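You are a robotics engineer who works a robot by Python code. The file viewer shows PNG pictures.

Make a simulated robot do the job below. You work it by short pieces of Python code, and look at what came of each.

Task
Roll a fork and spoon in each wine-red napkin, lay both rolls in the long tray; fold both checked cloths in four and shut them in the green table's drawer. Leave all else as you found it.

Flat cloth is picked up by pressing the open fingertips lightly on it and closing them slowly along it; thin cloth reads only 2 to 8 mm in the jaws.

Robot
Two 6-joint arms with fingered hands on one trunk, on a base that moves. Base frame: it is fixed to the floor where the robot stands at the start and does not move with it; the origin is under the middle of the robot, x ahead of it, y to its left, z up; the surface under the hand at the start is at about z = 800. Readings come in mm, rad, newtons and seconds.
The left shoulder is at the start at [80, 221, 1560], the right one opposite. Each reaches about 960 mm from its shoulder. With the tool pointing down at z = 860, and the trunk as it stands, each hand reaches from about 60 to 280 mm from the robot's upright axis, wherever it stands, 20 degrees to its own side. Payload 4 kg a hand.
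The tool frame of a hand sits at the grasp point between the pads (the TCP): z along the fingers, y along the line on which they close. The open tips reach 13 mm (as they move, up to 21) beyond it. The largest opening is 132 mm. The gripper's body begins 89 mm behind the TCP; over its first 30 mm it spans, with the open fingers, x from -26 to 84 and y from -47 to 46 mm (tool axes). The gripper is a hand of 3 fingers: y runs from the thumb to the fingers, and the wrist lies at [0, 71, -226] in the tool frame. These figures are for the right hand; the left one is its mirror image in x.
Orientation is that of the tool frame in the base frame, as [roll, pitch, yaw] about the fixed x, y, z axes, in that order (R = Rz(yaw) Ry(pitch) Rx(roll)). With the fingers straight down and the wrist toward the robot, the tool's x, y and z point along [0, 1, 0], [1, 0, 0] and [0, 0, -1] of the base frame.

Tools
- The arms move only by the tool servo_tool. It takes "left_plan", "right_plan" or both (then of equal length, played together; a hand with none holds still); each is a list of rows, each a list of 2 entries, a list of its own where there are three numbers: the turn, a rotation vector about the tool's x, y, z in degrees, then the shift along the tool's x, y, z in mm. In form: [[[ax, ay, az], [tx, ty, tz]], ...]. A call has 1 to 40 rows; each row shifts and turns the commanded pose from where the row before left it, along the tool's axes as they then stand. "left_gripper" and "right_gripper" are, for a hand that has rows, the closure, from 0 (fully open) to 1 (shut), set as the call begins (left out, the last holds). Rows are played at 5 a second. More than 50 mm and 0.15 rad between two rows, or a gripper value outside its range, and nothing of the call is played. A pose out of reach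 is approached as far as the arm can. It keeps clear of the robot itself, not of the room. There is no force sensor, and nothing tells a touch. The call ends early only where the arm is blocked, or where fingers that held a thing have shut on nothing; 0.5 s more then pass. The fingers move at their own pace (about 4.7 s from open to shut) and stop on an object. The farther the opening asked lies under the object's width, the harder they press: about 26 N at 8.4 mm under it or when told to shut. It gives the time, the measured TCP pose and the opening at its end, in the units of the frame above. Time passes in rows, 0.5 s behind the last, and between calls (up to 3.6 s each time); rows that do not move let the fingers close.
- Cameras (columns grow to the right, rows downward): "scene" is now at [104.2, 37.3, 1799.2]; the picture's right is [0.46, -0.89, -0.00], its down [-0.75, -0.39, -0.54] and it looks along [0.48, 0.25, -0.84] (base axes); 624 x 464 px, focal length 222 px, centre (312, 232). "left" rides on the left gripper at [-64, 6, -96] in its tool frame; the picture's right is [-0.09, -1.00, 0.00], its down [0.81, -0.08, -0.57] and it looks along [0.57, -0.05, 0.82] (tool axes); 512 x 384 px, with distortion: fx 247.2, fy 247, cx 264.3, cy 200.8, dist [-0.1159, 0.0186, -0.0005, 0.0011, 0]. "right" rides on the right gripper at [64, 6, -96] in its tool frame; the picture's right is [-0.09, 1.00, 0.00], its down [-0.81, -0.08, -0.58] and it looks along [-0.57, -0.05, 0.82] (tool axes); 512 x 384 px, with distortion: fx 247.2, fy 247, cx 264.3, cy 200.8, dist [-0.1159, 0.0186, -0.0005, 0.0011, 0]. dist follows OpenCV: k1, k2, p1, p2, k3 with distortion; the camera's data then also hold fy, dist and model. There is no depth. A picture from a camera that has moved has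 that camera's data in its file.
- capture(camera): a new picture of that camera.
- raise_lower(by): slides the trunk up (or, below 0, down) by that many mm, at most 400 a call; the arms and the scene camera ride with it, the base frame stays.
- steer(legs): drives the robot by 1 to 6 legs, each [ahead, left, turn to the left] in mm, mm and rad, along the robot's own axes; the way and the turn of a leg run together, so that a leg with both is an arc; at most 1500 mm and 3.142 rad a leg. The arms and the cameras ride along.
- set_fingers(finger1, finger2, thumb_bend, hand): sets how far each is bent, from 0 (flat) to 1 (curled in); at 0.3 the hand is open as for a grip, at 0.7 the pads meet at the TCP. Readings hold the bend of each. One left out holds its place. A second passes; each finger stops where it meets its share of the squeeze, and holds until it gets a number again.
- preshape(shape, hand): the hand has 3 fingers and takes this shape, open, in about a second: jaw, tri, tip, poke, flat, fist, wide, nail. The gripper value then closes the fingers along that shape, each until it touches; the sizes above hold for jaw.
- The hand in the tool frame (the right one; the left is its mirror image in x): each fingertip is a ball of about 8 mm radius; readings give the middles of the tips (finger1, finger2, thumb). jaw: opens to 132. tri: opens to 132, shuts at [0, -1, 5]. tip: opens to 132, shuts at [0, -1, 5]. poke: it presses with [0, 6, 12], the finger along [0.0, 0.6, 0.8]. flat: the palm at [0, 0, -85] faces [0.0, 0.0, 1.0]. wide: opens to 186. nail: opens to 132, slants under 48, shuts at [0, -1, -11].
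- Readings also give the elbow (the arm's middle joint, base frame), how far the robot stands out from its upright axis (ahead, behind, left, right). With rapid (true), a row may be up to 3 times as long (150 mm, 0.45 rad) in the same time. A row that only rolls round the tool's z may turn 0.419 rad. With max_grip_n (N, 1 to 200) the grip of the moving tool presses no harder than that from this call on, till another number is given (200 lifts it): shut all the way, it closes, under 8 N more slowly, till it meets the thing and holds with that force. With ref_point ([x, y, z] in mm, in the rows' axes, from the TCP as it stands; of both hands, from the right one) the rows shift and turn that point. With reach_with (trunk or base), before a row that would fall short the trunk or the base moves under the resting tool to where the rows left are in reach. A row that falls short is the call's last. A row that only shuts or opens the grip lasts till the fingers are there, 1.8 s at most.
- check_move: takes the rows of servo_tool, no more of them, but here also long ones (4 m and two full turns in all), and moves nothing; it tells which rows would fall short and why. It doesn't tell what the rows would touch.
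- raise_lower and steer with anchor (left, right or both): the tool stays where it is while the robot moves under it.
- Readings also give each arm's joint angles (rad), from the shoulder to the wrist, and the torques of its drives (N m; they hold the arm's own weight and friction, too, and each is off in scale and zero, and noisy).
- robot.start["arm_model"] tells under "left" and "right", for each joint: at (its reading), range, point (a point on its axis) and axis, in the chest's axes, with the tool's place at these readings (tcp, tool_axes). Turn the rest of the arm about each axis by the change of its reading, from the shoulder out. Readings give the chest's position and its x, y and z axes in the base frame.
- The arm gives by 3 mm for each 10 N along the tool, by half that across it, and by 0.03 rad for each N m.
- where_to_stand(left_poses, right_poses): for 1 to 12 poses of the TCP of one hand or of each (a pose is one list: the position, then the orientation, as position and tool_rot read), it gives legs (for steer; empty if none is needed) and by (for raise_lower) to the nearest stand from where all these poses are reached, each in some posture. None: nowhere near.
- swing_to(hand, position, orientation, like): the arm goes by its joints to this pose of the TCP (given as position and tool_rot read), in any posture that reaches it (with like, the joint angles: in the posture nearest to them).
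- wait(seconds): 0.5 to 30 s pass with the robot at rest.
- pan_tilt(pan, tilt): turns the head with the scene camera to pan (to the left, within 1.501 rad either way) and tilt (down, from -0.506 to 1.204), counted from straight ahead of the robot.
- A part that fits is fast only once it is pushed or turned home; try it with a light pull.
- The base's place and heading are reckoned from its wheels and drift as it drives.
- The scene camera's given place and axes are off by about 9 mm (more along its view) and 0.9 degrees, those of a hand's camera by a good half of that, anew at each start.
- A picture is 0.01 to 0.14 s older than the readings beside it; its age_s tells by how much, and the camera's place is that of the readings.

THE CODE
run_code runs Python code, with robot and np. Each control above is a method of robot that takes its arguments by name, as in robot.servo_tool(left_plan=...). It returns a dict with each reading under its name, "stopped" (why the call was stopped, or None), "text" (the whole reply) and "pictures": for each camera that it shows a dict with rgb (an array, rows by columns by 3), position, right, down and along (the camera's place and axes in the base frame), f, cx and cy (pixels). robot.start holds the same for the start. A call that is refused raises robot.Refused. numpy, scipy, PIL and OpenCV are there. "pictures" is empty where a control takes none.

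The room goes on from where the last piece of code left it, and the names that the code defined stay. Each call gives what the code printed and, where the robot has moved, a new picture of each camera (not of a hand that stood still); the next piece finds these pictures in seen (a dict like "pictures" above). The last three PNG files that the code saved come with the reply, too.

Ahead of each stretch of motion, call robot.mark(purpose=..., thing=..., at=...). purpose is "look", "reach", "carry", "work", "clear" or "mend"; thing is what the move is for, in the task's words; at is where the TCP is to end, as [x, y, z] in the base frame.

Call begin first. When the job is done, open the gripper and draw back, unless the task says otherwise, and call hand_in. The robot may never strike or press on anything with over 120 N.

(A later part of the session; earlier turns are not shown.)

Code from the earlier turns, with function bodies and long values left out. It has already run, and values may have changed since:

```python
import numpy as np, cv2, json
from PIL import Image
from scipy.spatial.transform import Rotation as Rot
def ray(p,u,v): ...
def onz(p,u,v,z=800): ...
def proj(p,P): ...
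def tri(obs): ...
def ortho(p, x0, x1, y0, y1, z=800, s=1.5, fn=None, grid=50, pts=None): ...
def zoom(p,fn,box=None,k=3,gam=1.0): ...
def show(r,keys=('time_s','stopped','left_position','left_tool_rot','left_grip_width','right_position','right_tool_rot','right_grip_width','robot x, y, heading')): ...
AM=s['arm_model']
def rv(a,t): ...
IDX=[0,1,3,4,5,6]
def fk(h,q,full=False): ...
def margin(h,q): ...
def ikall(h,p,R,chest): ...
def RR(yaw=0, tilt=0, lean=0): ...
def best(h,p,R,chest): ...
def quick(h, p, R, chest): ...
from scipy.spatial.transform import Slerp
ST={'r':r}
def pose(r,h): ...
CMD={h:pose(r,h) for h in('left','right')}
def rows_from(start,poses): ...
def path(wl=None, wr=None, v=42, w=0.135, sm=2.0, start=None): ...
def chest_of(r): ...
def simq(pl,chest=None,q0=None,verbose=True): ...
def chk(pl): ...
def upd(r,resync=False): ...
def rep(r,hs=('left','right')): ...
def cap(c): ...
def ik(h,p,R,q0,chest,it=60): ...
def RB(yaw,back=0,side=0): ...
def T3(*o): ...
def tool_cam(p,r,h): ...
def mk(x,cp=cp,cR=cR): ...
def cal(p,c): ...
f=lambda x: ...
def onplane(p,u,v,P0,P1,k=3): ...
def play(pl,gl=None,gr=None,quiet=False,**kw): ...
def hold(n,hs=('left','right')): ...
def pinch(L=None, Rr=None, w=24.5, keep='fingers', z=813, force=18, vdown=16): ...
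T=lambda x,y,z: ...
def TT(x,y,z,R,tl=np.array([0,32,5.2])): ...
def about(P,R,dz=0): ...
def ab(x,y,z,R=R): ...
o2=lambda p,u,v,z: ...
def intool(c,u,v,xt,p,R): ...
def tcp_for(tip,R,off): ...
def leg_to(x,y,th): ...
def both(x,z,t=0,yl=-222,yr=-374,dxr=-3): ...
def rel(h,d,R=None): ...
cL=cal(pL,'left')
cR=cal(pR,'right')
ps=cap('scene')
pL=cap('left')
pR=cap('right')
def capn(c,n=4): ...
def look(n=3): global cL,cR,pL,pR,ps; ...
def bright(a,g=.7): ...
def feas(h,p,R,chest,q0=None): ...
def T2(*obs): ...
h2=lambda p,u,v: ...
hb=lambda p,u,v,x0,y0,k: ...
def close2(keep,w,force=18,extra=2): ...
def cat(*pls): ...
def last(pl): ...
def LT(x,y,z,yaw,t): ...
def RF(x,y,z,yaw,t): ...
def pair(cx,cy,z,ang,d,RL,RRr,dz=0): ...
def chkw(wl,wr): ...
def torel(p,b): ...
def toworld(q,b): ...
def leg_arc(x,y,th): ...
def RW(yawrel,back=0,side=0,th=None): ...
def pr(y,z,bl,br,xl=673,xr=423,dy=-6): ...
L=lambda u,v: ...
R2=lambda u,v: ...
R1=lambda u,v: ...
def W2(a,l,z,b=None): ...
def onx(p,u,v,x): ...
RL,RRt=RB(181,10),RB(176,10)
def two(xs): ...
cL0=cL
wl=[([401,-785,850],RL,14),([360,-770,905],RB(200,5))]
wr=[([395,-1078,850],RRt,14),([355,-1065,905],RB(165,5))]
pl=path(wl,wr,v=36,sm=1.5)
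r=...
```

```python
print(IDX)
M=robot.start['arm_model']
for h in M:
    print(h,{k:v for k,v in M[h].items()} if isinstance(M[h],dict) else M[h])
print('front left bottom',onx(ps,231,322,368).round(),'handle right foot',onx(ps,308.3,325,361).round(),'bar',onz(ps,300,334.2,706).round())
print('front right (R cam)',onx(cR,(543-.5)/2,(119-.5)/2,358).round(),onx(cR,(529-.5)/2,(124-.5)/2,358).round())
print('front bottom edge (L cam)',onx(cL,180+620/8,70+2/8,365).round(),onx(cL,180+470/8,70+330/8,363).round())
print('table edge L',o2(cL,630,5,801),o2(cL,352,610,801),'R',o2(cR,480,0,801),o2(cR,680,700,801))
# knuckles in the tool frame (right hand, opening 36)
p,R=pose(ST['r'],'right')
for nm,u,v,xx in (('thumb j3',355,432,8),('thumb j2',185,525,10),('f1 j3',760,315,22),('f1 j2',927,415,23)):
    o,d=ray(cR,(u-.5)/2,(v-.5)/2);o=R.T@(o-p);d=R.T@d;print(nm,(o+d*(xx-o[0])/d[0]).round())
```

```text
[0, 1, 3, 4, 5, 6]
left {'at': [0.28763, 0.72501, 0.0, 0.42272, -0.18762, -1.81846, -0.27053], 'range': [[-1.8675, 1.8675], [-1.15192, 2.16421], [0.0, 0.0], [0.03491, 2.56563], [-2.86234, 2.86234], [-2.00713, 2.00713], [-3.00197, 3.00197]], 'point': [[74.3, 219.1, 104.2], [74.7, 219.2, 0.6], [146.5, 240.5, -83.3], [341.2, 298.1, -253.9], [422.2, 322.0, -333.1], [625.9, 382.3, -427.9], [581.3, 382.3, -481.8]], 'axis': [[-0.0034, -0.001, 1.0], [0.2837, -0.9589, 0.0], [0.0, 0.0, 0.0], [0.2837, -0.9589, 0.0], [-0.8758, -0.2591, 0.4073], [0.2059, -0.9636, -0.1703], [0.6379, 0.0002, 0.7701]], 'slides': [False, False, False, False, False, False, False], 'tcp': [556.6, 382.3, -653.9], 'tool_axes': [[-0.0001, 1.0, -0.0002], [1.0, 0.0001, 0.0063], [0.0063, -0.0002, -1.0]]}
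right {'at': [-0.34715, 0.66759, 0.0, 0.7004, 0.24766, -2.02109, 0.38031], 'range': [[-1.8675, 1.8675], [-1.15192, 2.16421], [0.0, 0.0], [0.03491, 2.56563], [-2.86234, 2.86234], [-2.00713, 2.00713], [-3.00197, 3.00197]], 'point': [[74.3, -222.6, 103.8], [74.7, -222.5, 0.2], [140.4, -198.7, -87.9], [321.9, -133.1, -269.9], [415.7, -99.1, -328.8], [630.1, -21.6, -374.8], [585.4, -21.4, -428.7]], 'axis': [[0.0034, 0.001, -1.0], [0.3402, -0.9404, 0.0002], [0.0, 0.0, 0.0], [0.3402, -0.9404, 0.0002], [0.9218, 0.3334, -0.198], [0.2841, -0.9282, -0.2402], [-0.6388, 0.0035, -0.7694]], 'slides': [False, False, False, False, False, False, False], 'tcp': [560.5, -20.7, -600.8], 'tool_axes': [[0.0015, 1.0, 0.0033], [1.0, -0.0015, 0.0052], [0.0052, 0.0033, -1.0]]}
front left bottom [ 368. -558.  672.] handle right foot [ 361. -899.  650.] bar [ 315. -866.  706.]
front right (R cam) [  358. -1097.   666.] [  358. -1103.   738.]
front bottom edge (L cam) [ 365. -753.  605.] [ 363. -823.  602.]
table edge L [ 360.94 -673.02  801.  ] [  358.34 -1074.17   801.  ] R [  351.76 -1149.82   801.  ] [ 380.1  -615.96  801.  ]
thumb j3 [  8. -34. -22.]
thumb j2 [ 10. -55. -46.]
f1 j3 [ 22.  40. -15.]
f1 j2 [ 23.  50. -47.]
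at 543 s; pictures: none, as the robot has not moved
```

```python
def seq_eval(h,seq,chest,q0,verbose=False):
    q=np.array(q0,float);rg=np.array(AM[h]['range'])[IDX];worst=[];out=[]
    prev=None
    for nm,p,R in seq:
        p=np.array(p,float)
        if prev is not None:
            sl=Slerp([0,1],Rot.from_matrix([prev[1],R]))
            for t in (.25,.5,.75): q,e=ik(h,prev[0]+(p-prev[0])*t,sl(t).as_matrix(),q,chest,it=40)
        q,e=ik(h,p,R,q,chest,it=200);prev=(p,R)
        m=np.minimum(q[IDX]-rg[:,0],rg[:,1]-q[IDX])
        T,RT,P,A=fk(h,q,True);Rc=rv([0,0,1],chest[3]);P=P@Rc.T+np.array(chest[:3])
        out.append((nm,q[IDX].round(2),round(e,3),round(m.min(),2),int(m.argmin())+1,P[2].round(),P[4].round()))
    return out
def cloth_seq(dx,yaw,lean,side):
    S=[]
    for nm,y in (('blue',-557),('orange',-935)):
        S+=[(nm+' pick',(470+dx,y,812),RB(yaw,lean,0)),(nm+' up',(450+dx,y,990),RB(yaw,lean,side)),
            ('over',(200+dx,-1020,985),RB(yaw,lean,side)),('touch',(200+dx,-1040,835),RB(yaw,lean,side)),('end',(200+dx,-680,680),RB(yaw,lean,5)),('out',(200+dx,-680,900),RB(yaw,lean,5))]
    return S
qL=np.array([0,0,0,1.5,0.5,-1.2,1.8]);qR=np.array([0,0,0,1.5,-.5,-1.2,-1.5])
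for st in [(-60,-520,1300,-35),(-40,-520,1330,-25),(-80,-600,1300,-25)]:
    ch=(st[0],st[1],st[2],np.radians(st[3]));print('stance',st)
    for h,dx,ln,q0 in (('left',59,-4,qL),('right',-59,4,qR)):
        for o in seq_eval(h,cloth_seq(dx,90,ln,15),ch,q0): print('  ',h,*o)
```

```text
stance (-60, -520, 1300, -35)
   left blue pick [ 0.37  0.17  1.81  0.71 -1.78  2.06] 0.001 0.23 5 [ 225. -407.  937.] [ 545. -486. 1037.]
   left blue up [ 0.49  0.3   2.13  1.11 -1.99  2.43] 0.0 0.02 5 [ 275. -401.  954.] [ 525. -430. 1189.]
   left over [-0.68  0.57  1.65  0.3  -1.3   2.94] 0.0 0.06 6 [ 193. -610. 1007.] [ 275. -893. 1184.]
   left touch [-0.69  0.49  1.33  0.35 -0.91  2.81] 0.0 0.19 6 [ 184. -585.  987.] [ 275. -913. 1034.]
   left end [-0.34 -0.34  1.91  0.57 -1.    2.38] 0.0 0.63 6 [  76. -311.  934.] [ 275. -590.  898.]
   left out [-0.34 -0.19  2.46  0.47 -1.61  2.73] 0.001 0.11 3 [ 109. -357.  925.] [ 275. -590. 1118.]
   left orange pick [-0.25  0.79  0.81  0.54 -1.13  2.34] 0.0 0.67 6 [ 320. -605. 1065.] [ 545. -864. 1037.]
   left orange up [-0.21  0.7   1.42  0.65 -1.4   2.55] 0.0 0.46 6 [ 313. -582. 1040.] [ 525. -808. 1189.]
   left over [-0.68  0.57  1.65  0.3  -1.3   2.94] 0.0 0.06 6 [ 193. -610. 1007.] [ 275. -893. 1184.]
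   left touch [-0.69  0.49  1.33  0.35 -0.91  2.81] 0.0 0.19 6 [ 184. -585.  987.] [ 275. -913. 1034.]
   left end [-0.34 -0.34  1.91  0.57 -1.    2.38] 0.0 0.63 6 [  76. -311.  934.] [ 275. -590.  898.]
   left out [-0.34 -0.19  2.46  0.47 -1.61  2.73] 0.001 0.11 3 [ 109. -357.  925.] [ 275. -590. 1118.]
   right blue pick [-1.07  0.59  1.17 -0.7  -1.96 -1.29] 0.0 0.05 5 [  88. -639. 1009.] [ 395. -486. 1037.]
   right blue up [-1.18  0.73  1.37 -1.19 -2.01 -1.73] 0.305 0.0 5 [ 110. -595. 1048.] [ 374. -426. 1190.]
   right over [-0.08  0.06  2.45 -0.76 -1.77 -2.55] 0.0 0.11 3 [ -73. -776.  928.] [ 125. -893. 1184.]
   right touch [-0.02 -0.17  2.17 -0.73 -1.36 -2.23] 0.0 0.4 3 [-146. -732.  924.] [ 125. -913. 1034.]
   right end [-1.17 -0.23  1.83 -0.73 -1.93 -1.14] 0.0 0.08 5 [-166. -771.  926.] [ 125. -590.  898.]
   right out [-1.18 -0.08  2.37 -1.09 -2.01 -1.77] 0.435 0.0 5 [-120. -742.  923.] [ 119. -590. 1119.]
   right orange pick [-0.39  0.44  1.41 -0.66 -1.6  -1.88] 0.0 0.41 5 [  65. -789.  978.] [ 395. -864. 1037.]
   right orange up [-0.49  0.52  1.75 -0.98 -1.83 -2.18] 0.0 0.18 5 [  93. -773.  995.] [ 375. -808. 1189.]
   right over [-0.08  0.06  2.45 -0.76 -1.77 -2.55] 0.0 0.11 3 [ -73. -776.  928.] [ 125. -893. 1184.]
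   right touch [-0.02 -0.17  2.17 -0.73 -1.36 -2.23] 0.0 0.4 3 [-146. -732.  924.] [ 125. -913. 1034.]
   right end [-1.17 -0.23  1.83 -0.73 -1.93 -1.14] 0.0 0.08 5 [-166. -771.  926.] [ 125. -590.  898.]
   right out [-1.18 -0.08  2.37 -1.09 -2.01 -1.77] 0.435 0.0 5 [-120. -742.  923.] [ 119. -590. 1119.]
stance (-40, -520, 1330, -25)
   left blue pick [ 0.13  0.18  1.69  0.68 -1.67  2.04] 0.0 0.34 5 [ 223. -385.  969.] [ 545. -486. 1037.]
   left blue up [ 0.25  0.27  2.06  1.03 -1.9   2.36] 0.0 0.11 5 [ 256. -379.  980.] [ 525. -430. 1189.]
   left over [-0.86  0.61  1.48  0.31 -1.18  2.9 ] 0.0 0.1 6 [ 189. -590. 1046.] [ 275. -893. 1184.]
   left touch [-0.87  0.58  1.09  0.39 -0.77  2.74] 0.001 0.26 6 [ 184. -581. 1038.] [ 275. -913. 1034.]
   left end [-0.56 -0.25  1.76  0.57 -0.92  2.38] 0.0 0.63 6 [  91. -305.  958.] [ 275. -590.  898.]
   left out [-0.56 -0.16  2.33  0.45 -1.51  2.72] 0.001 0.23 3 [ 110. -335.  954.] [ 275. -590. 1118.]
   left orange pick [-0.44  1.05  0.21  0.66 -0.83  2.13] 0.015 0.18 3 [ 340. -618. 1178.] [ 541. -860. 1038.]
   left orange up [-0.41  0.74  1.25  0.66 -1.28  2.48] 0.0 0.52 6 [ 308. -564. 1081.] [ 525. -808. 1189.]
   left over [-0.86  0.61  1.48  0.31 -1.18  2.9 ] 0.001 0.1 6 [ 189. -590. 1046.] [ 275. -893. 1184.]
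   left touch [-0.87  0.58  1.09  0.39 -0.77  2.74] 0.001 0.26 6 [ 184. -581. 1038.] [ 275. -913. 1034.]
   left end [-0.56 -0.25  1.76  0.57 -0.92  2.38] 0.0 0.63 6 [  91. -305.  958.] [ 275. -590.  898.]
   left out [-0.56 -0.16  2.33  0.45 -1.51  2.72] 0.001 0.23 3 [ 110. -335.  954.] [ 275. -590. 1118.]
   right blue pick [-0.96  0.43  1.34 -0.7  -2.01 -1.25] 0.003 0.0 5 [  99. -658. 1005.] [ 395. -486. 1037.]
   right blue up [-1.08  0.58  1.55 -1.23 -2.01 -1.74] 0.391 0.0 5 [ 125. -610. 1039.] [ 372. -425. 1191.]
   right over [ 0.2  -0.15  2.56 -0.68 -1.65 -2.52] 0.001 0.0 3 [ -81. -742.  954.] [ 125. -893. 1184.]
   right touch [ 0.26 -0.34  2.22 -0.69 -1.2  -2.23] 0.0 0.34 3 [-133. -697.  963.] [ 125. -913. 1034.]
   right end [-1.15 -0.33  1.82 -0.66 -1.94 -0.94] 0.0 0.07 5 [-131. -810.  963.] [ 125. -590.  898.]
   right out [-1.14 -0.27  2.44 -0.99 -2.01 -1.53] 0.478 0.0 5 [-114. -795.  959.] [ 118. -597. 1119.]
   right orange pick [-0.2   0.26  1.58 -0.66 -1.59 -1.88] 0.0 0.42 5 [  66. -785.  979.] [ 395. -864. 1037.]
   right orange up [-0.31  0.35  1.95 -0.99 -1.84 -2.19] 0.0 0.17 5 [  96. -774.  991.] [ 375. -808. 1189.]
   right over [ 0.2  -0.15  2.56 -0.68 -1.65 -2.52] 0.0 0.0 3 [ -81. -742.  954.] [ 125. -893. 1184.]
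   right touch [ 0.26 -0.34  2.22 -0.69 -1.2  -2.23] 0.0 0.34 3 [-133. -697.  963.] [ 125. -913. 1034.]
   right end [-1.15 -0.33  1.82 -0.66 -1.94 -0.94] 0.0 0.07 5 [-131. -810.  963.] [ 125. -590.  898.]
   right out [-1.14 -0.27  2.44 -0.99 -2.01 -1.53] 0.478 0.0 5 [-114. -795.  959.] [ 118. -597. 1119.]
stance (-80, -600, 1300, -25)
   left blue pick [ 0.32  0.26  1.68  0.73 -1.83  1.95] 0.0 0.18 5 [ 214. -448.  949.] [ 545. -486. 1037.]
   left blue up [ 0.44  0.39  1.98  1.16 -2.01  2.33] 0.041 0.0 5 [ 260. -432.  969.] [ 525. -430. 1189.]
   left over [-0.74  0.5   1.77  0.39 -1.38  2.87] 0.0 0.13 6 [ 165. -631.  991.] [ 275. -893. 1184.]
   left touch [-0.75  0.4   1.47  0.44 -1.    2.71] 0.0 0.29 6 [ 149. -600.  970.] [ 275. -913. 1034.]
   left end [-0.25 -0.35  1.92  0.69 -1.16  2.13] 0.0 0.64 3 [   9. -374.  935.] [ 275. -590.  898.]
   left out [-0.24 -0.2   2.47  0.63 -1.72  2.55] 0.0 0.1 3 [  53. -410.  925.] [ 275. -590. 1118.]
   left orange pick [-0.31  0.78  0.83  0.58 -1.2   2.25] 0.0 0.76 6 [ 293. -630. 1061.] [ 545. -864. 1037.]
   left orange up [-0.27  0.7   1.43  0.73 -1.46  2.47] 0.0 0.53 6 [ 288. -608. 1040.] [ 525. -808. 1189.]
   left over [-0.74  0.5   1.77  0.39 -1.38  2.87] 0.001 0.13 6 [ 165. -631.  991.] [ 275. -893. 1184.]
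   left touch [-0.75  0.4   1.47  0.44 -1.    2.71] 0.0 0.29 6 [ 149. -600.  970.] [ 275. -913. 1034.]
   left end [-0.25 -0.35  1.92  0.69 -1.16  2.13] 0.0 0.64 3 [   9. -374.  935.] [ 275. -590.  898.]
   left out [-0.24 -0.2   2.47  0.63 -1.72  2.55] 0.0 0.1 3 [  53. -410.  925.] [ 275. -590. 1118.]
   right blue pick [-1.04  0.68  1.01 -0.66 -2.   -1.13] 0.0 0.01 5 [ 113. -682. 1033.] [ 395. -486. 1037.]
   right blue up [-1.14  0.84  1.17 -1.13 -2.01 -1.55] 0.399 0.0 5 [ 126. -635. 1079.] [ 373. -423. 1191.]
   right over [-0.18 -0.07  2.57 -0.97 -1.9  -2.45] 0.05 0.0 3 [ -92. -837.  924.] [ 134. -896. 1176.]
   right touch [-0.1  -0.33  2.3  -0.86 -1.51 -2.05] 0.0 0.26 3 [-185. -806.  933.] [ 125. -913. 1034.]
   right end [-1.25 -0.12  1.73 -0.65 -2.01 -0.93] 0.112 0.0 5 [-111. -839.  923.] [ 125. -590.  898.]
   right out [-1.28  0.02  2.27 -1.15 -2.01 -1.62] 0.659 0.0 5 [ -76. -801.  926.] [ 111. -588. 1121.]
   right orange pick [-0.37  0.35  1.54 -0.7  -1.73 -1.78] 0.0 0.28 5 [  60. -844.  962.] [ 395. -864. 1037.]
   right orange up [-0.49  0.47  1.84 -1.09 -1.96 -2.14] 0.0 0.05 5 [  99. -823.  984.] [ 375. -808. 1189.]
   right over [-0.18 -0.07  2.57 -0.97 -1.9  -2.45] 0.05 0.0 3 [ -92. -837.  924.] [ 134. -896. 1176.]
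   right touch [-0.1  -0.33  2.3  -0.86 -1.51 -2.05] 0.0 0.26 3 [-185. -806.  933.] [ 125. -913. 1034.]
   right end [-1.25 -0.12  1.73 -0.65 -2.01 -0.93] 0.112 0.0 5 [-111. -839.  923.] [ 125. -590.  898.]
   right out [-1.28  0.02  2.27 -1.15 -2.01 -1.62] 0.659 0.0 5 [ -76. -801.  926.] [ 111. -588. 1121.]
at 543 s; pictures: none, as the robot has not moved
```

```python
b=np.array(ST['r']['robot x, y, heading'])
for nm,a,c in (('FL',(231,8),(848,234)),('FR',(203,204),(838,38)),('red',(386,74),(711,272))):
    P,e=T2(h2(cL,*a),h2(cR,*c));print(nm,P,e,torel(P,b).round())
def seqA(dx,yaw,lean,side,y): return [('pick',(470+dx,y,812),RB(yaw,lean,0)),('up',(440+dx,y-30,990),RB(yaw,lean,side)),('mid',(300+dx,y-100,990),RB(yaw,lean,side))]
def seqD(dx,yaw,lean,side,y0,y1): return [('over',(200+dx,y0,985),RB(yaw,lean,side)),('touch',(200+dx,y0,835),RB(yaw,lean,side)),('end',(200+dx,y1,680),RB(yaw,lean,10)),('out',(200+dx,y1,880),RB(yaw,lean,10))]
qL=np.array([0,0,0,1.5,-0.3,-1.2,-2.6]);qR=np.array([0,0,0,1.5,-.5,-1.2,-2.0])
for st,y in [((250,-70,1400,-80),-557),((250,-300,1340,-85),-935)]:
    ch=(st[0],st[1],st[2],np.radians(st[3]));print('stance',st)
    for h,dx,ln,q0,yw in (('left',59,-3,qL,105),('right',-59,5,qR,85)):
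        S=seqA(dx,yw,ln,12,y)+(seqD(dx,yw,ln,12,-1040,-660) if y<-900 else [])
        for o in seq_eval(h,S,ch,q0): print('  ',h,*o)
```

```text
FL [  18.8 -781.2  268.4] [3.0, 3.0] [-48. 136.]
FR [   17.4 -1040.6   267.1] [3.4, 3.4] [ -50. -123.]
red [ 221.  -782.3  273.3] [4.8, 4.8] [154. 135.]
stance (250, -70, 1400, -80)
   left pick [-0.06  0.01  1.71 -0.06 -1.03 -2.96] 0.001 0.04 6 [ 484. -147. 1026.] [ 522. -489. 1038.]
   left up [-0.14  0.07  2.11 -0.1  -1.3  -2.9 ] 0.0 0.1 6 [ 482. -172. 1030.] [ 493. -473. 1197.]
   left mid [-0.46  0.29  1.83 -0.35 -1.29 -2.61] 0.0 0.39 6 [ 440. -243. 1052.] [ 353. -543. 1197.]
   right pick [-0.69  0.23  1.43 -0.54 -1.21 -2.09] 0.0 0.8 5 [ 137. -262. 1044.] [ 398. -486. 1037.]
   right up [-0.67  0.23  1.9  -0.62 -1.45 -2.33] 0.0 0.55 5 [ 137. -266. 1045.] [ 368. -471. 1196.]
   right mid [-0.3   0.16  2.   -0.37 -1.33 -2.62] 0.0 0.38 6 [  89. -270. 1036.] [ 228. -541. 1196.]
stance (250, -300, 1340, -85)
   left pick [ 0.01  0.37  1.41 -0.08 -1.1  -2.94] 0.0 0.06 6 [ 491. -526. 1005.] [ 523. -867. 1038.]
   left up [-0.05  0.46  1.76 -0.1  -1.33 -2.9 ] 0.0 0.1 6 [ 482. -555. 1021.] [ 493. -851. 1197.]
   left mid [-0.3   0.66  1.41 -0.31 -1.23 -2.66] 0.0 0.34 6 [ 420. -609. 1068.] [ 353. -921. 1197.]
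   left over [-0.46  0.75  1.23 -0.44 -1.19 -2.48] 0.0 0.52 6 [ 373. -619. 1092.] [ 253. -926. 1192.]
   left touch [-0.46  0.7   0.88 -0.56 -0.84 -2.26] 0.0 0.75 6 [ 377. -607. 1078.] [ 253. -926. 1042.]
   left end [-0.94 -0.2   1.66 -0.81 -1.08 -1.75] 0.0 0.9 3 [ 504. -331.  966.] [ 253. -553.  891.]
   left out [-0.93 -0.16  2.22 -0.69 -1.52 -2.17] 0.0 0.35 3 [ 493. -341.  964.] [ 253. -553. 1091.]
   right pick [-0.57  0.62  0.99 -0.45 -1.07 -2.26] 0.0 0.74 6 [ 188. -592. 1059.] [ 398. -864. 1037.]
   right up [-0.54  0.62  1.47 -0.49 -1.32 -2.47] 0.0 0.54 6 [ 182. -595. 1057.] [ 368. -849. 1196.]
   right mid [-0.26  0.61  1.49 -0.28 -1.24 -2.7 ] 0.0 0.3 6 [ 120. -625. 1054.] [ 228. -919. 1196.]
   right over [-0.09  0.55  1.58 -0.13 -1.24 -2.87] 0.0 0.13 6 [  74. -619. 1041.] [ 128. -924. 1191.]
   right touch [-0.09  0.44  1.31 -0.17 -0.86 -2.8 ] 0.0 0.2 6 [  69. -586. 1018.] [ 128. -924. 1041.]
   right end [-0.44 -0.5   1.87 -0.64 -0.68 -2.13] 0.0 0.65 2 [ -39. -268.  993.] [ 127. -551.  890.]
   right out [-0.45 -0.51  2.47 -0.42 -1.2  -2.49] 0.001 0.1 3 [ -40. -266.  994.] [ 128. -551. 1089.]
at 543 s; pictures: none, as the robot has not moved
```

```python
def marg(o): return min((x[3] if x[2]<0.005 else -x[2]) for x in o)
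qH=np.array([0,0.3,0,1.2,-.5,-1.2,-1.4])
Hs=[('pre',(287,-837,742),RB(0,45)),('grasp',(324,-837,704),RB(0,45)),('mid',(150,-837,704),RB(0,45)),('end',(-20,-837,704),RB(0,40))]
res=[]
for th in (-60,-68,-76):
  for by in (-130,-180,-230):
    for z in (1340,1380,1420):
        t=np.radians(th);bx=372-35-(-50*np.cos(t)-130*np.sin(t))
        ch=(bx,by,z,t)
        a=seq_eval('right',Hs,ch,qH);b_=seq_eval('right',seqA(-59,87,5,15,-557),ch,qR)
        for yl in (100,103,106,109,112,115,120):
            c=seq_eval('left',seqA(59,yl,-2,15,-557),ch,qL)
            if marg(c)>0.02: break
        print(th,round(bx),by,z,'handle',marg(a),'R',marg(b_),'L yaw',yl,marg(c))
```

```text
-60 249 -130 1340 handle 0.54 R 0.07 L yaw 106 0.06
-60 249 -130 1380 handle -0.026 R 0.14 L yaw 106 0.07
-60 249 -130 1420 handle -0.098 R 0.22 L yaw 106 0.08
-60 249 -180 1340 handle 0.46 R -0.062 L yaw 106 0.04
-60 249 -180 1380 handle 0.59 R 0.04 L yaw 106 0.05
-60 249 -180 1420 handle 0.18 R 0.12 L yaw 106 0.07
-60 249 -230 1340 handle 0.41 R -0.206 L yaw 109 0.09
-60 249 -230 1380 handle 0.53 R -0.077 L yaw 106 0.03
-60 249 -230 1420 handle 0.66 R 0.05 L yaw 106 0.04
-68 235 -130 1340 handle 0.39 R 0.18 L yaw 109 0.08
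-68 235 -130 1380 handle -0.059 R 0.24 L yaw 106 0.03
-68 235 -130 1420 handle -0.135 R 0.31 L yaw 106 0.04
-68 235 -180 1340 handle 0.51 R 0.07 L yaw 109 0.06
-68 235 -180 1380 handle 0.6 R 0.14 L yaw 109 0.07
-68 235 -180 1420 handle -0.061 R 0.22 L yaw 109 0.09
-68 235 -230 1340 handle 0.45 R -0.038 L yaw 109 0.03
-68 235 -230 1380 handle 0.57 R 0.05 L yaw 109 0.05
-68 235 -230 1420 handle 0.68 R 0.13 L yaw 109 0.06
-76 223 -130 1340 handle -0.069 R 0.29 L yaw 109 0.03
-76 223 -130 1380 handle -0.138 R 0.35 L yaw 109 0.04
-76 223 -130 1420 handle -0.212 R 0.42 L yaw 109 0.05
-76 223 -180 1340 handle 0.58 R 0.18 L yaw 112 0.07
-76 223 -180 1380 handle -0.13 R 0.24 L yaw 112 0.08
-76 223 -180 1420 handle -0.108 R 0.32 L yaw 112 0.1
-76 223 -230 1340 handle 0.5 R 0.08 L yaw 120 -0.063
-76 223 -230 1380 handle 0.63 R 0.15 L yaw 112 0.03
-76 223 -230 1420 handle -0.181 R 0.23 L yaw 112 0.05
at 543 s; pictures: none, as the robot has not moved
```

```python
A_=np.array([238,-165,np.radians(-65)]);b=np.array(ST['r']['robot x, y, heading'])
def xfer(p,R,bf,bt,dz=0):
    q=toworld(torel(p,bf),bt);return np.array([q[0],q[1],p[2]+dz]),rv([0,0,1],bt[2]-bf[2])@R
tl=xfer((545,-545,890),RB(112,0,10),A_,b,112);tr=xfer((265,-837,768),RB(0,45),A_,b,112)
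print(tl[0],tr[0])
pl=path([tl],[tr],v=42,w=0.145,sm=2);print(len(pl['left']))
robot.mark(purpose='reach',thing="green table's drawer",at=[265,-837,768])
if chk(pl):
    r=play(pl)
    lg=leg_arc(*A_);print(lg)
    r=upd(robot.steer(legs=[lg]),True);show(r)
    look(2)
    ortho(ps,100,1000,-1200,-100,z=801,s=0.9,fn='c.png')
```

```text
[ 540.82 -798.98 1002.  ] [  687.51 -1176.01   880.  ]
16
check: every row is in reach
t=547.3 left [ 540.9 -801.1 1002.7] err [ 0.08 -2.12  0.7 ] rot 0.002 w 36.1 tips [[-11.8, 25.8, 5.6], [12.3, 25.6, 4.5], [-0.3, -26.8, 4.3]] q [-0.29 -0.16  2.2  -0.14 -1.18 -2.88]
t=547.3 right [  686.8 -1177.4   880.8] err [-0.71 -1.39  0.8 ] rot 0.006 w 35.9 tips [[12.2, 26.1, 5.1], [-11.6, 26.1, 4.7], [-0.1, -26.9, 3.7]] q [ 0.28  0.36  1.19  0.09 -1.54 -1.42]
[-273.8, 767.0, -1.1355]
{'time_s': 552.1, 'stopped': None, 'left_position': [532.8, -576.8, 1002.7], 'left_tool_rot': [-2.979, -0.067, -2.816], 'left_grip_width': 36.1, 'right_position': [238.2, -853.0, 881.1], 'right_tool_rot': [2.351, 0.002, 1.519], 'right_grip_width': 35.9, 'robot x, y, heading': [246.4, -181.6, -1.188]}
at 552 s; pictures: scene, right, left, c.png
```

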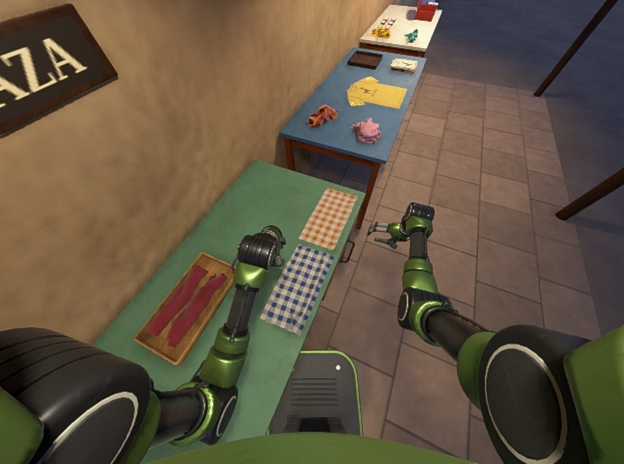

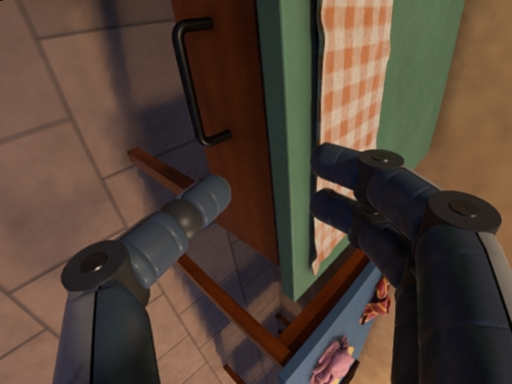

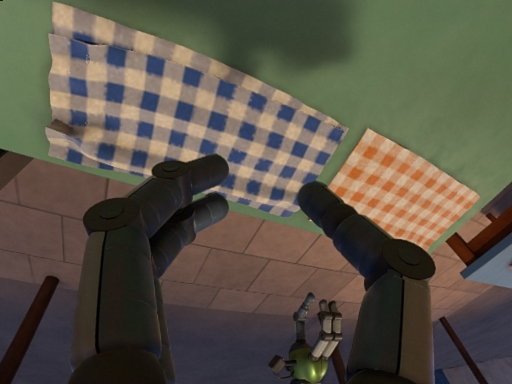

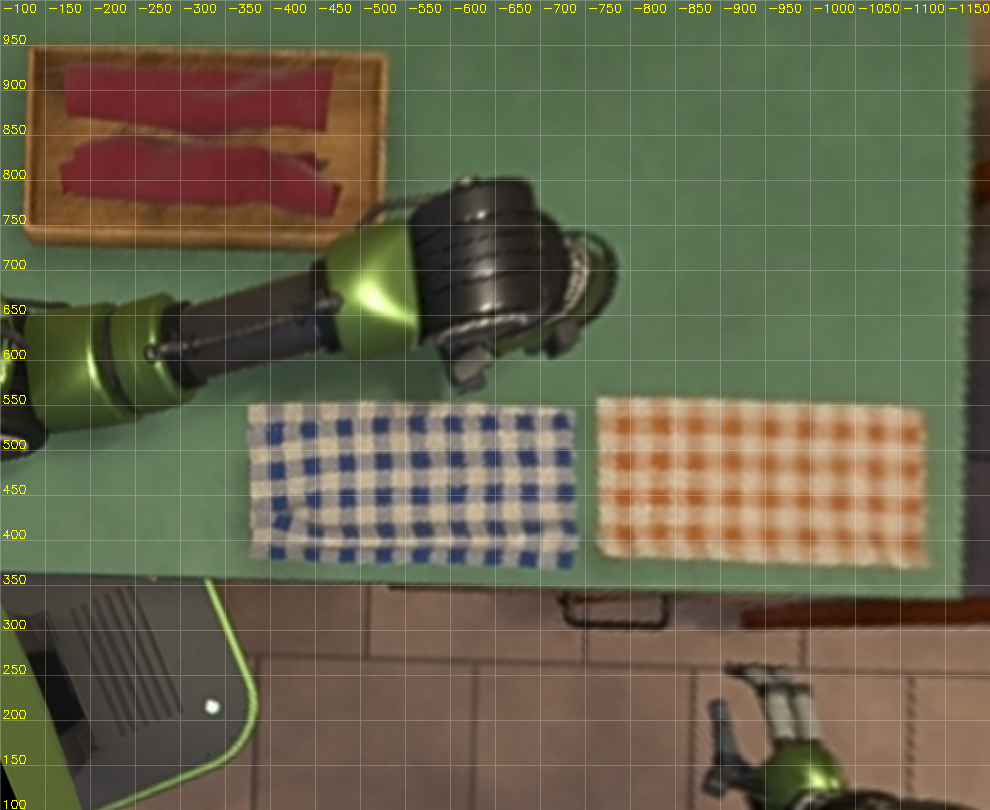

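```python
cRa=cR
r=upd(robot.raise_lower(by=-112),True);show(r);print(r['chest position'])
look(3)
zoom(pR,'a.png',k=2,gam=.6);zoom(cRa,'b.png',box=(150,0,300,170),k=6,gam=.6)
```

```text
{'time_s': 553.9, 'stopped': None, 'left_position': [532.4, -577.4, 891.2], 'left_tool_rot': [-2.979, -0.067, -2.816], 'left_grip_width': 36.1, 'right_position': [237.6, -853.2, 769.2], 'right_tool_rot': [2.351, 0.002, 1.519], 'right_grip_width': 35.9, 'robot x, y, heading': [246.5, -181.6, -1.188]}
[248.7, -183.9, 1359.7]
at 554 s; pictures: scene, right, left, a.png, b.png
```

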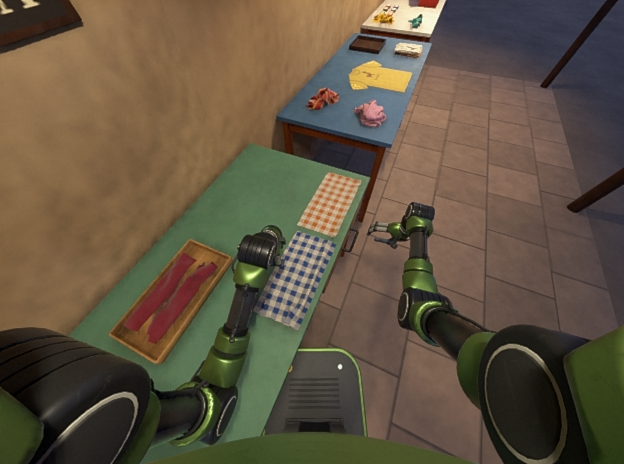

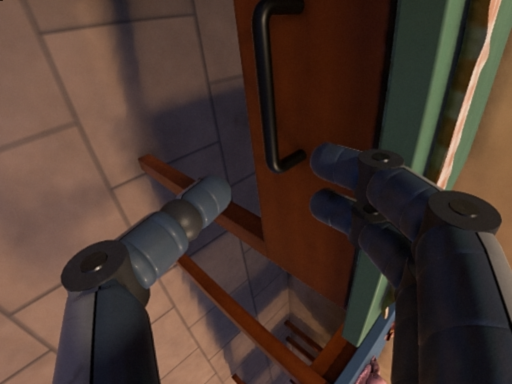

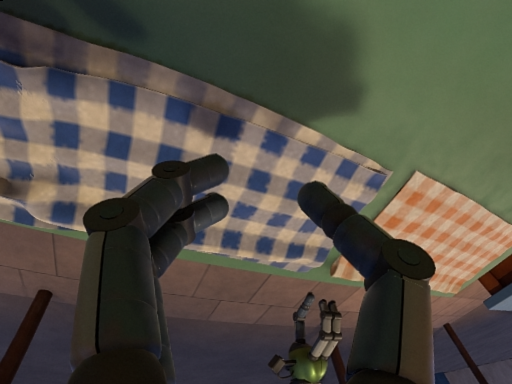

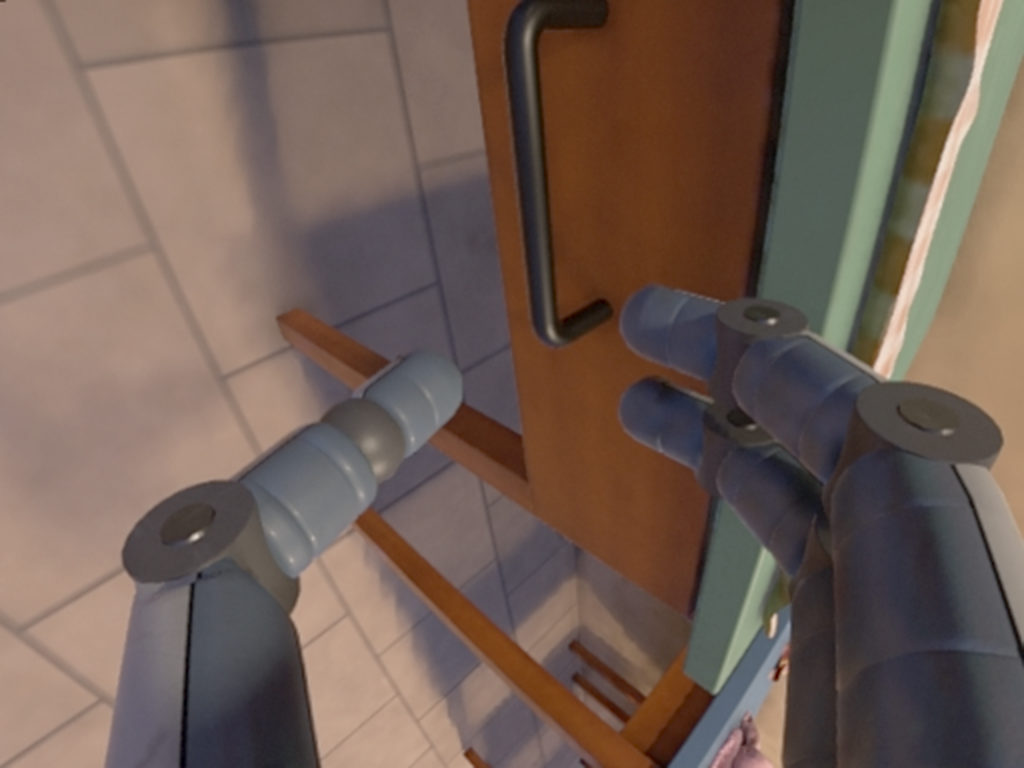

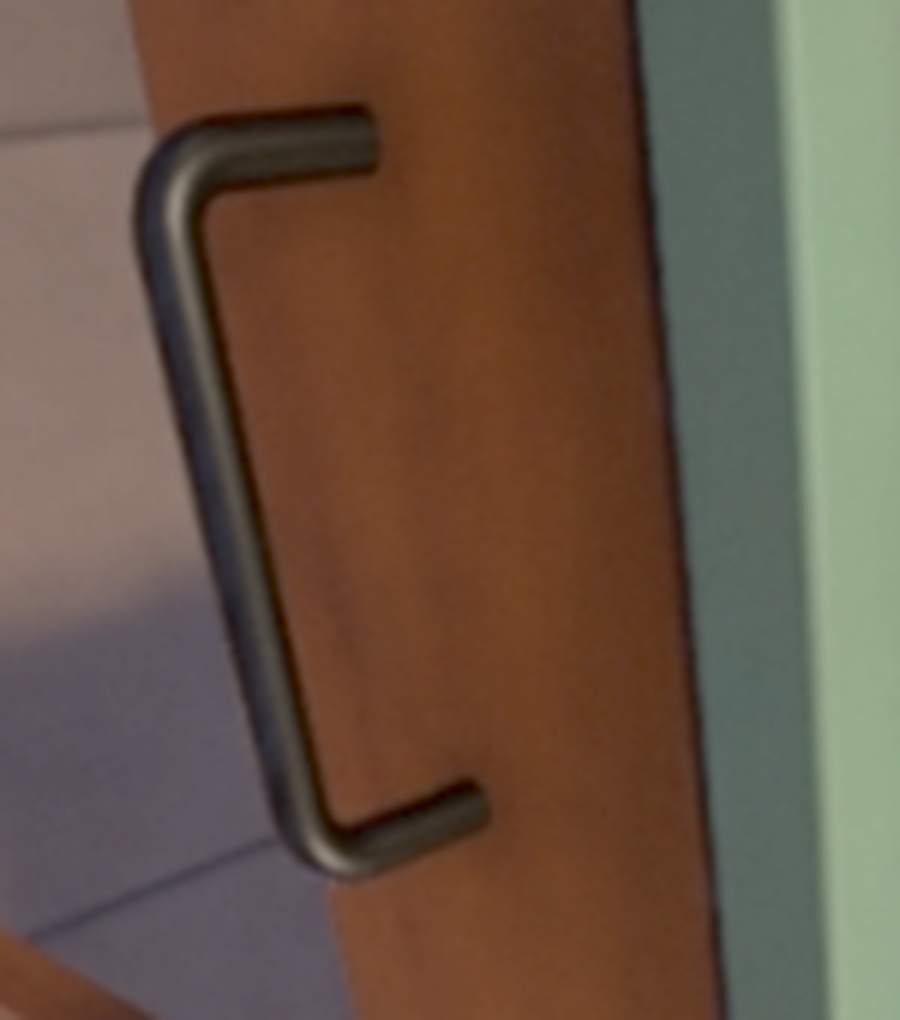

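```python
B=lambda u,v:hb(cRa,u,v,150,0,6)
c1=T2(B(155,160),h2(cR,518,8));c2=T2(B(318,872),h2(cR,548,345))
f1=T2(B(372,138),h2(cR,602,13));f2=T2(B(482,805),h2(cR,607,309))
print('virtual corners',c1,c2,'feet',f1,f2)
print('front lower right corner',T2(h2(cR,531,512),(cRa,211,221)),' top right',T2(h2(cR,690,617),(cRa,279,266)))
print('table corner low',T2(h2(cR,686,675),(cRa,283,292)))
# table edge from scene
for u,v in((262,434),(301,345),(330,270),(369,176.5)): print(onz(ps,u,v,801).round(1))
for u,v in((5,222),(170,252),(330,276),(455,294)): print('L',onz(cL,u,v,801).round(1))
for u,v in((470,5),(500,260),(525,460)): print('front bottom',onx(cR,(u-.5)/2,(v-.5)/2,f1[0][0]-1).round())
for u,v in((785,10),(760,250),(700,580)): print('front top',onx(cR,(u-.5)/2,(v-.5)/2,f1[0][0]-1).round())
```

```text
virtual corners (array([ 309.8, -776. ,  703. ]), [0.5, 0.5]) (array([ 303.5, -896.1,  704. ]), [0.2, 0.2]) feet (array([ 349.5, -778.9,  705. ]), [0.3, 0.3]) (array([ 344. , -897.7,  704.3]), [0.4, 0.4])
front lower right corner (array([  295.6, -1021.1,   677.9]), [1.5, 1.5])  top right (array([  334. , -1091.8,   771.4]), [0.8, 0.8])
table corner low (array([  324.4, -1145.4,   781. ]), [1.0, 1.0])
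[ 362.8 -106.3  801. ]
[ 352.  -342.6  801. ]
[ 352.7 -620.7  801. ]
[  340.8 -1172.4   801. ]
L [ 366.1 -386.   801. ]
L [ 368.  -551.5  801. ]
L [ 366.4 -776.1  801. ]
L [  350.  -1143.1   801. ]
front bottom [ 348. -767.  634.]
front bottom [ 348. -889.  626.]
front bottom [  348. -1054.   614.]
front top [ 348. -784.  771.]
front top [ 348. -857.  771.]
front top [  348. -1069.   768.]
at 554 s; pictures: none, as the robot has not moved
```

```python
RH=rv([0,0,1],np.radians(-2))@RB(0,45)
bar=np.array([308.5,-835,704.])
robot.mark(purpose='reach',thing="green table's drawer",at=bar.round().tolist())
cRb=cR
pl=path(None,[(bar-28*RH[:,2],RH)],v=24,sm=1.5)
if chk(pl): r=play(pl)
look(3)
im=bright(cR['rgb'],.6).copy();im=cv2.resize(im,None,fx=2,fy=2,interpolation=cv2.INTER_CUBIC)
pts=np.array([[309.8,-776,703],[303.5,-896.1,704],[306.7,-836,703.5],[349.5,-778.9,705],[344,-897.7,704.3]])
for u,v in proj(cR,pts): cv2.circle(im,(int(2*u+.5),int(2*v+.5)),4,(0,255,255),1)
Image.fromarray(im).save('a.png')
```

```text
check: every row is in reach
t=555.5 right [ 289.1 -834.3  723.6] err [ 0.39  0.01 -0.2 ] rot 0.001 w 35.9 tips [[12.2, 26.1, 5.1], [-11.6, 26.1, 4.7], [-0.1, -26.9, 3.7]] q [ 0.17  0.36  1.06  0.09 -1.4  -1.34]
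at 555 s; pictures: scene, right, a.png
```

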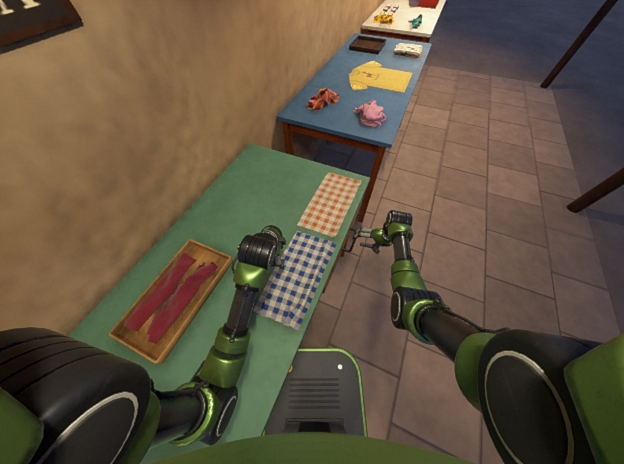

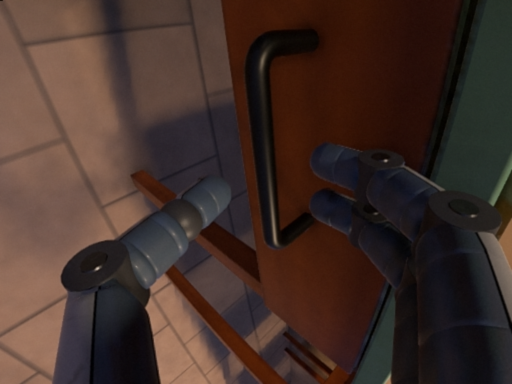

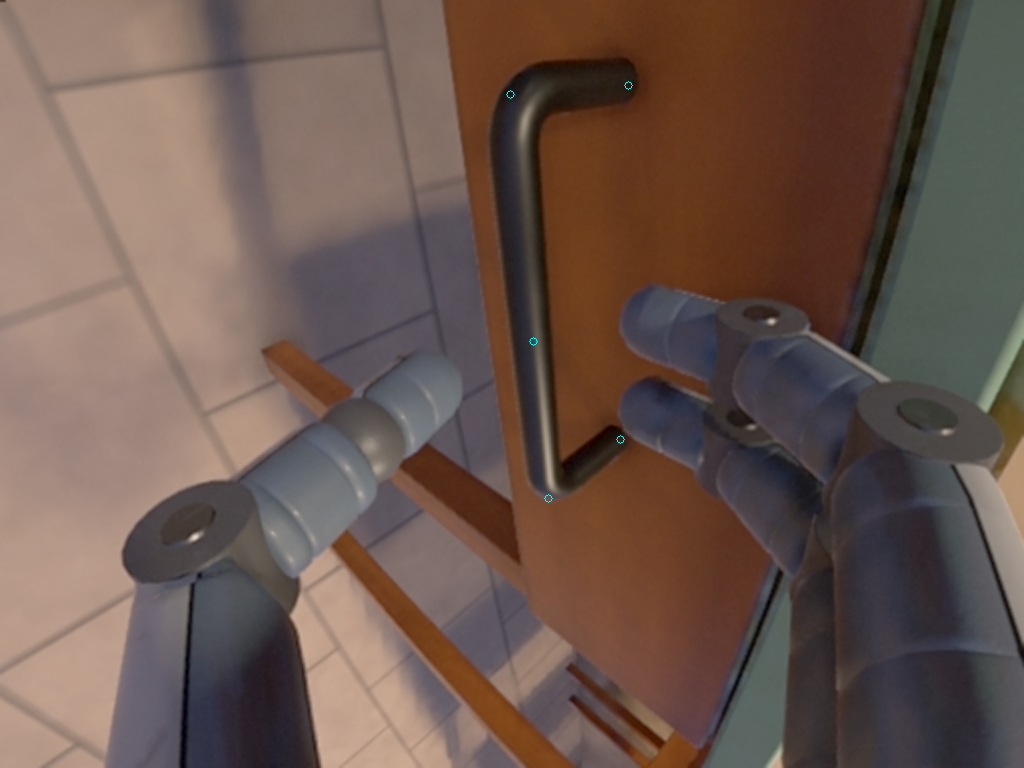

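```python
bar=np.array([308,-835.5,703.3]);g0=bar+6*RH[:,2]
pl=path(None,[(g0,RH)],v=14,sm=1)
r=play(pl)
r=play(hold(3,('right',)),gr=1,max_grip_n=200)
ud=np.array([-np.cos(np.radians(-2)),-np.sin(np.radians(-2)),0])
if r['right_grip_width']>2:
    robot.mark(purpose='work',thing="green table's drawer",at=(g0+200*ud).round().tolist())
    pl=path(None,[(g0+14*ud,RH,5),(g0+200*ud,RH,22)],sm=1.5)
    if chk(pl): r=play(pl)
look(2)
zoom(pR,'a.png',k=2,gam=.6);zoom(ps,'b.png',box=(280,150,480,330),k=5,gam=.7)
```

```text
t=556.7 right [ 312.9 -835.6  698.9] err [ 0.66  0.05 -0.16] rot 0.002 w 35.9 tips [[12.2, 26.1, 5.1], [-11.6, 26.1, 4.7], [-0.1, -26.9, 3.7]] q [ 0.13  0.42  0.9   0.09 -1.29 -1.3 ]
t=559.1 right [ 316.8 -834.7  693.7] err [ 4.56  0.95 -5.36] rot 0.003 w 2.6 tips [[12.5, 1.9, 2.8], [-12.4, 2.3, 2.6], [0.4, -6.5, 0.3]] q [ 0.12  0.42  0.89  0.09 -1.28 -1.3 ]
check: every row is in reach
t=562.1 right [ 119.8 -827.7  693.3] err [ 7.44  0.97 -5.76] rot 0.004 w 2.0 tips [[12.5, 3.9, 4.3], [-11.5, 3.8, 3.3], [-0.6, -5.8, 1.0]] q [ 0.52  0.35  0.99  0.09 -1.35 -1.69]
at 562 s; pictures: scene, right, a.png, b.png
```

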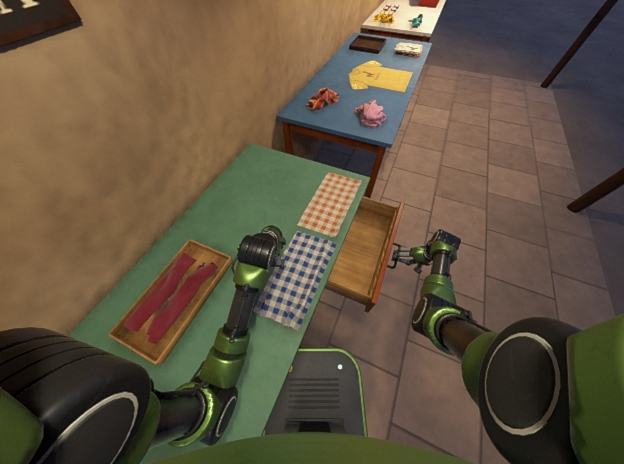

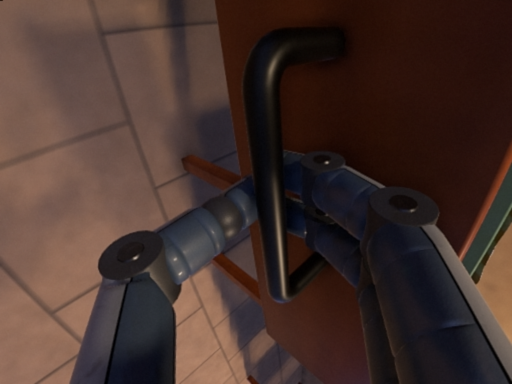

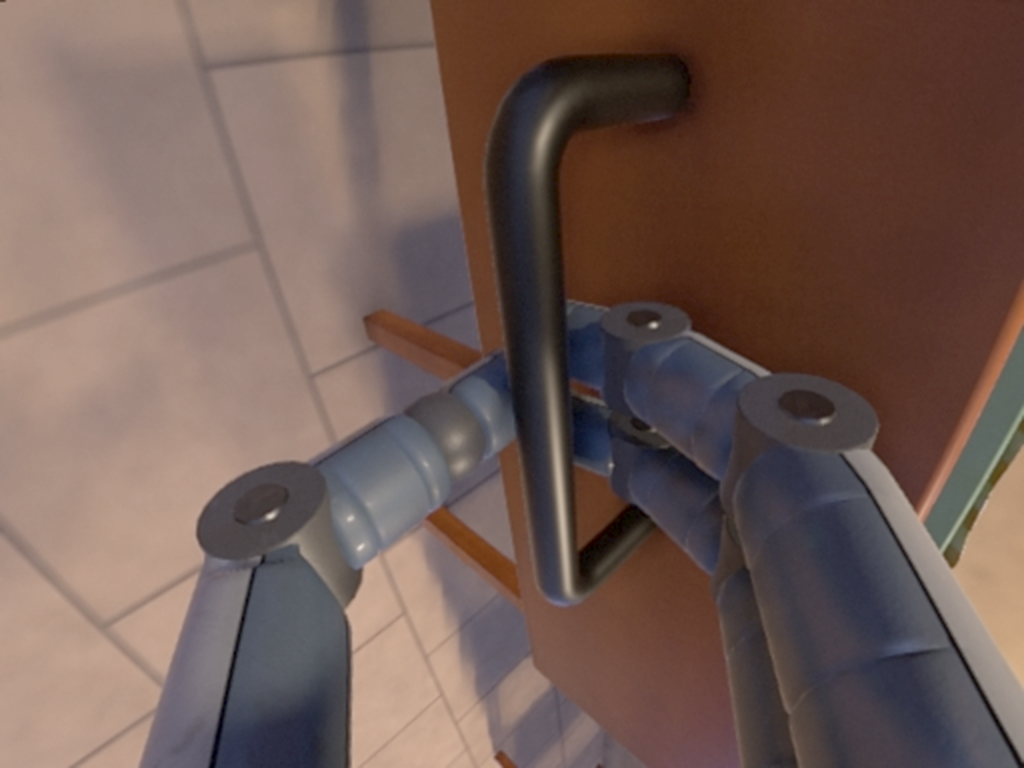

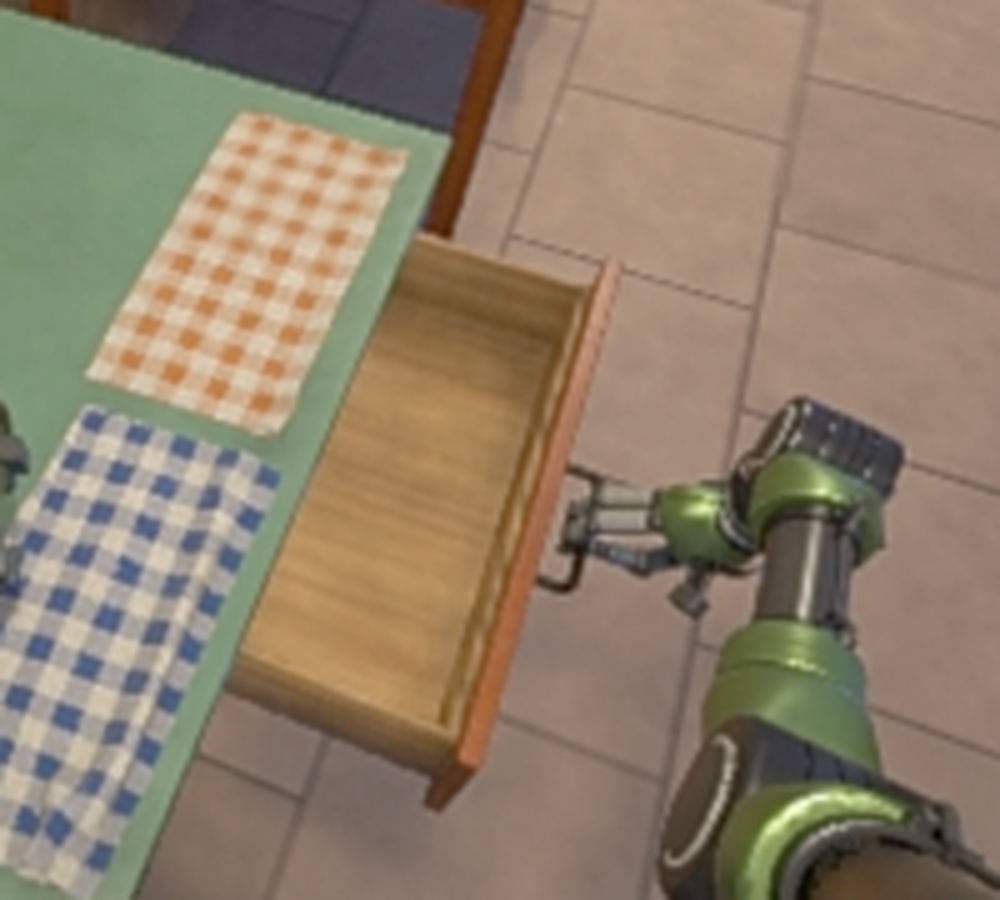

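```python
g1=g0+2*RH[:,2]
robot.mark(purpose='work',thing="green table's drawer",at=(g1+335*ud).round().tolist())
pl=path(None,[(g1+250*ud,RH,12),(g1+285*ud,RH,7)],sm=1)
if chk(pl): r=play(pl)
e=pose(r,'right')[0]-CMD['right'][0]
if not r['stopped'] and e[0]<10:
    pl=path(None,[(g1+335*ud,RH,6)],sm=1)
    if chk(pl): r=play(pl)
look(3)
zoom(pR,'a.png',k=2,gam=.6);zoom(ps,'b.png',box=(300,150,500,330),k=5,gam=.7)
```

```text
check: every row is in reach
t=564.7 right [  36.8 -824.7  692.5] err [ 7.97  1.05 -5.14] rot 0.005 w 1.5 tips [[12.5, 3.9, 4.3], [-11.5, 3.8, 3.3], [-0.6, -5.8, 1.0]] q [ 0.69  0.41  0.9   0.09 -1.33 -1.86]
check: every row is in reach
t=567.1 right [ -13.6 -822.9  692.3] err [ 7.54  1.11 -5.34] rot 0.005 w 1.5 tips [[12.5, 3.9, 4.3], [-11.5, 3.8, 3.3], [-0.3, -5.0, 1.2]] q [ 0.78  0.47  0.79  0.09 -1.3  -1.96]
at 567 s; pictures: scene, right, a.png, b.png
```

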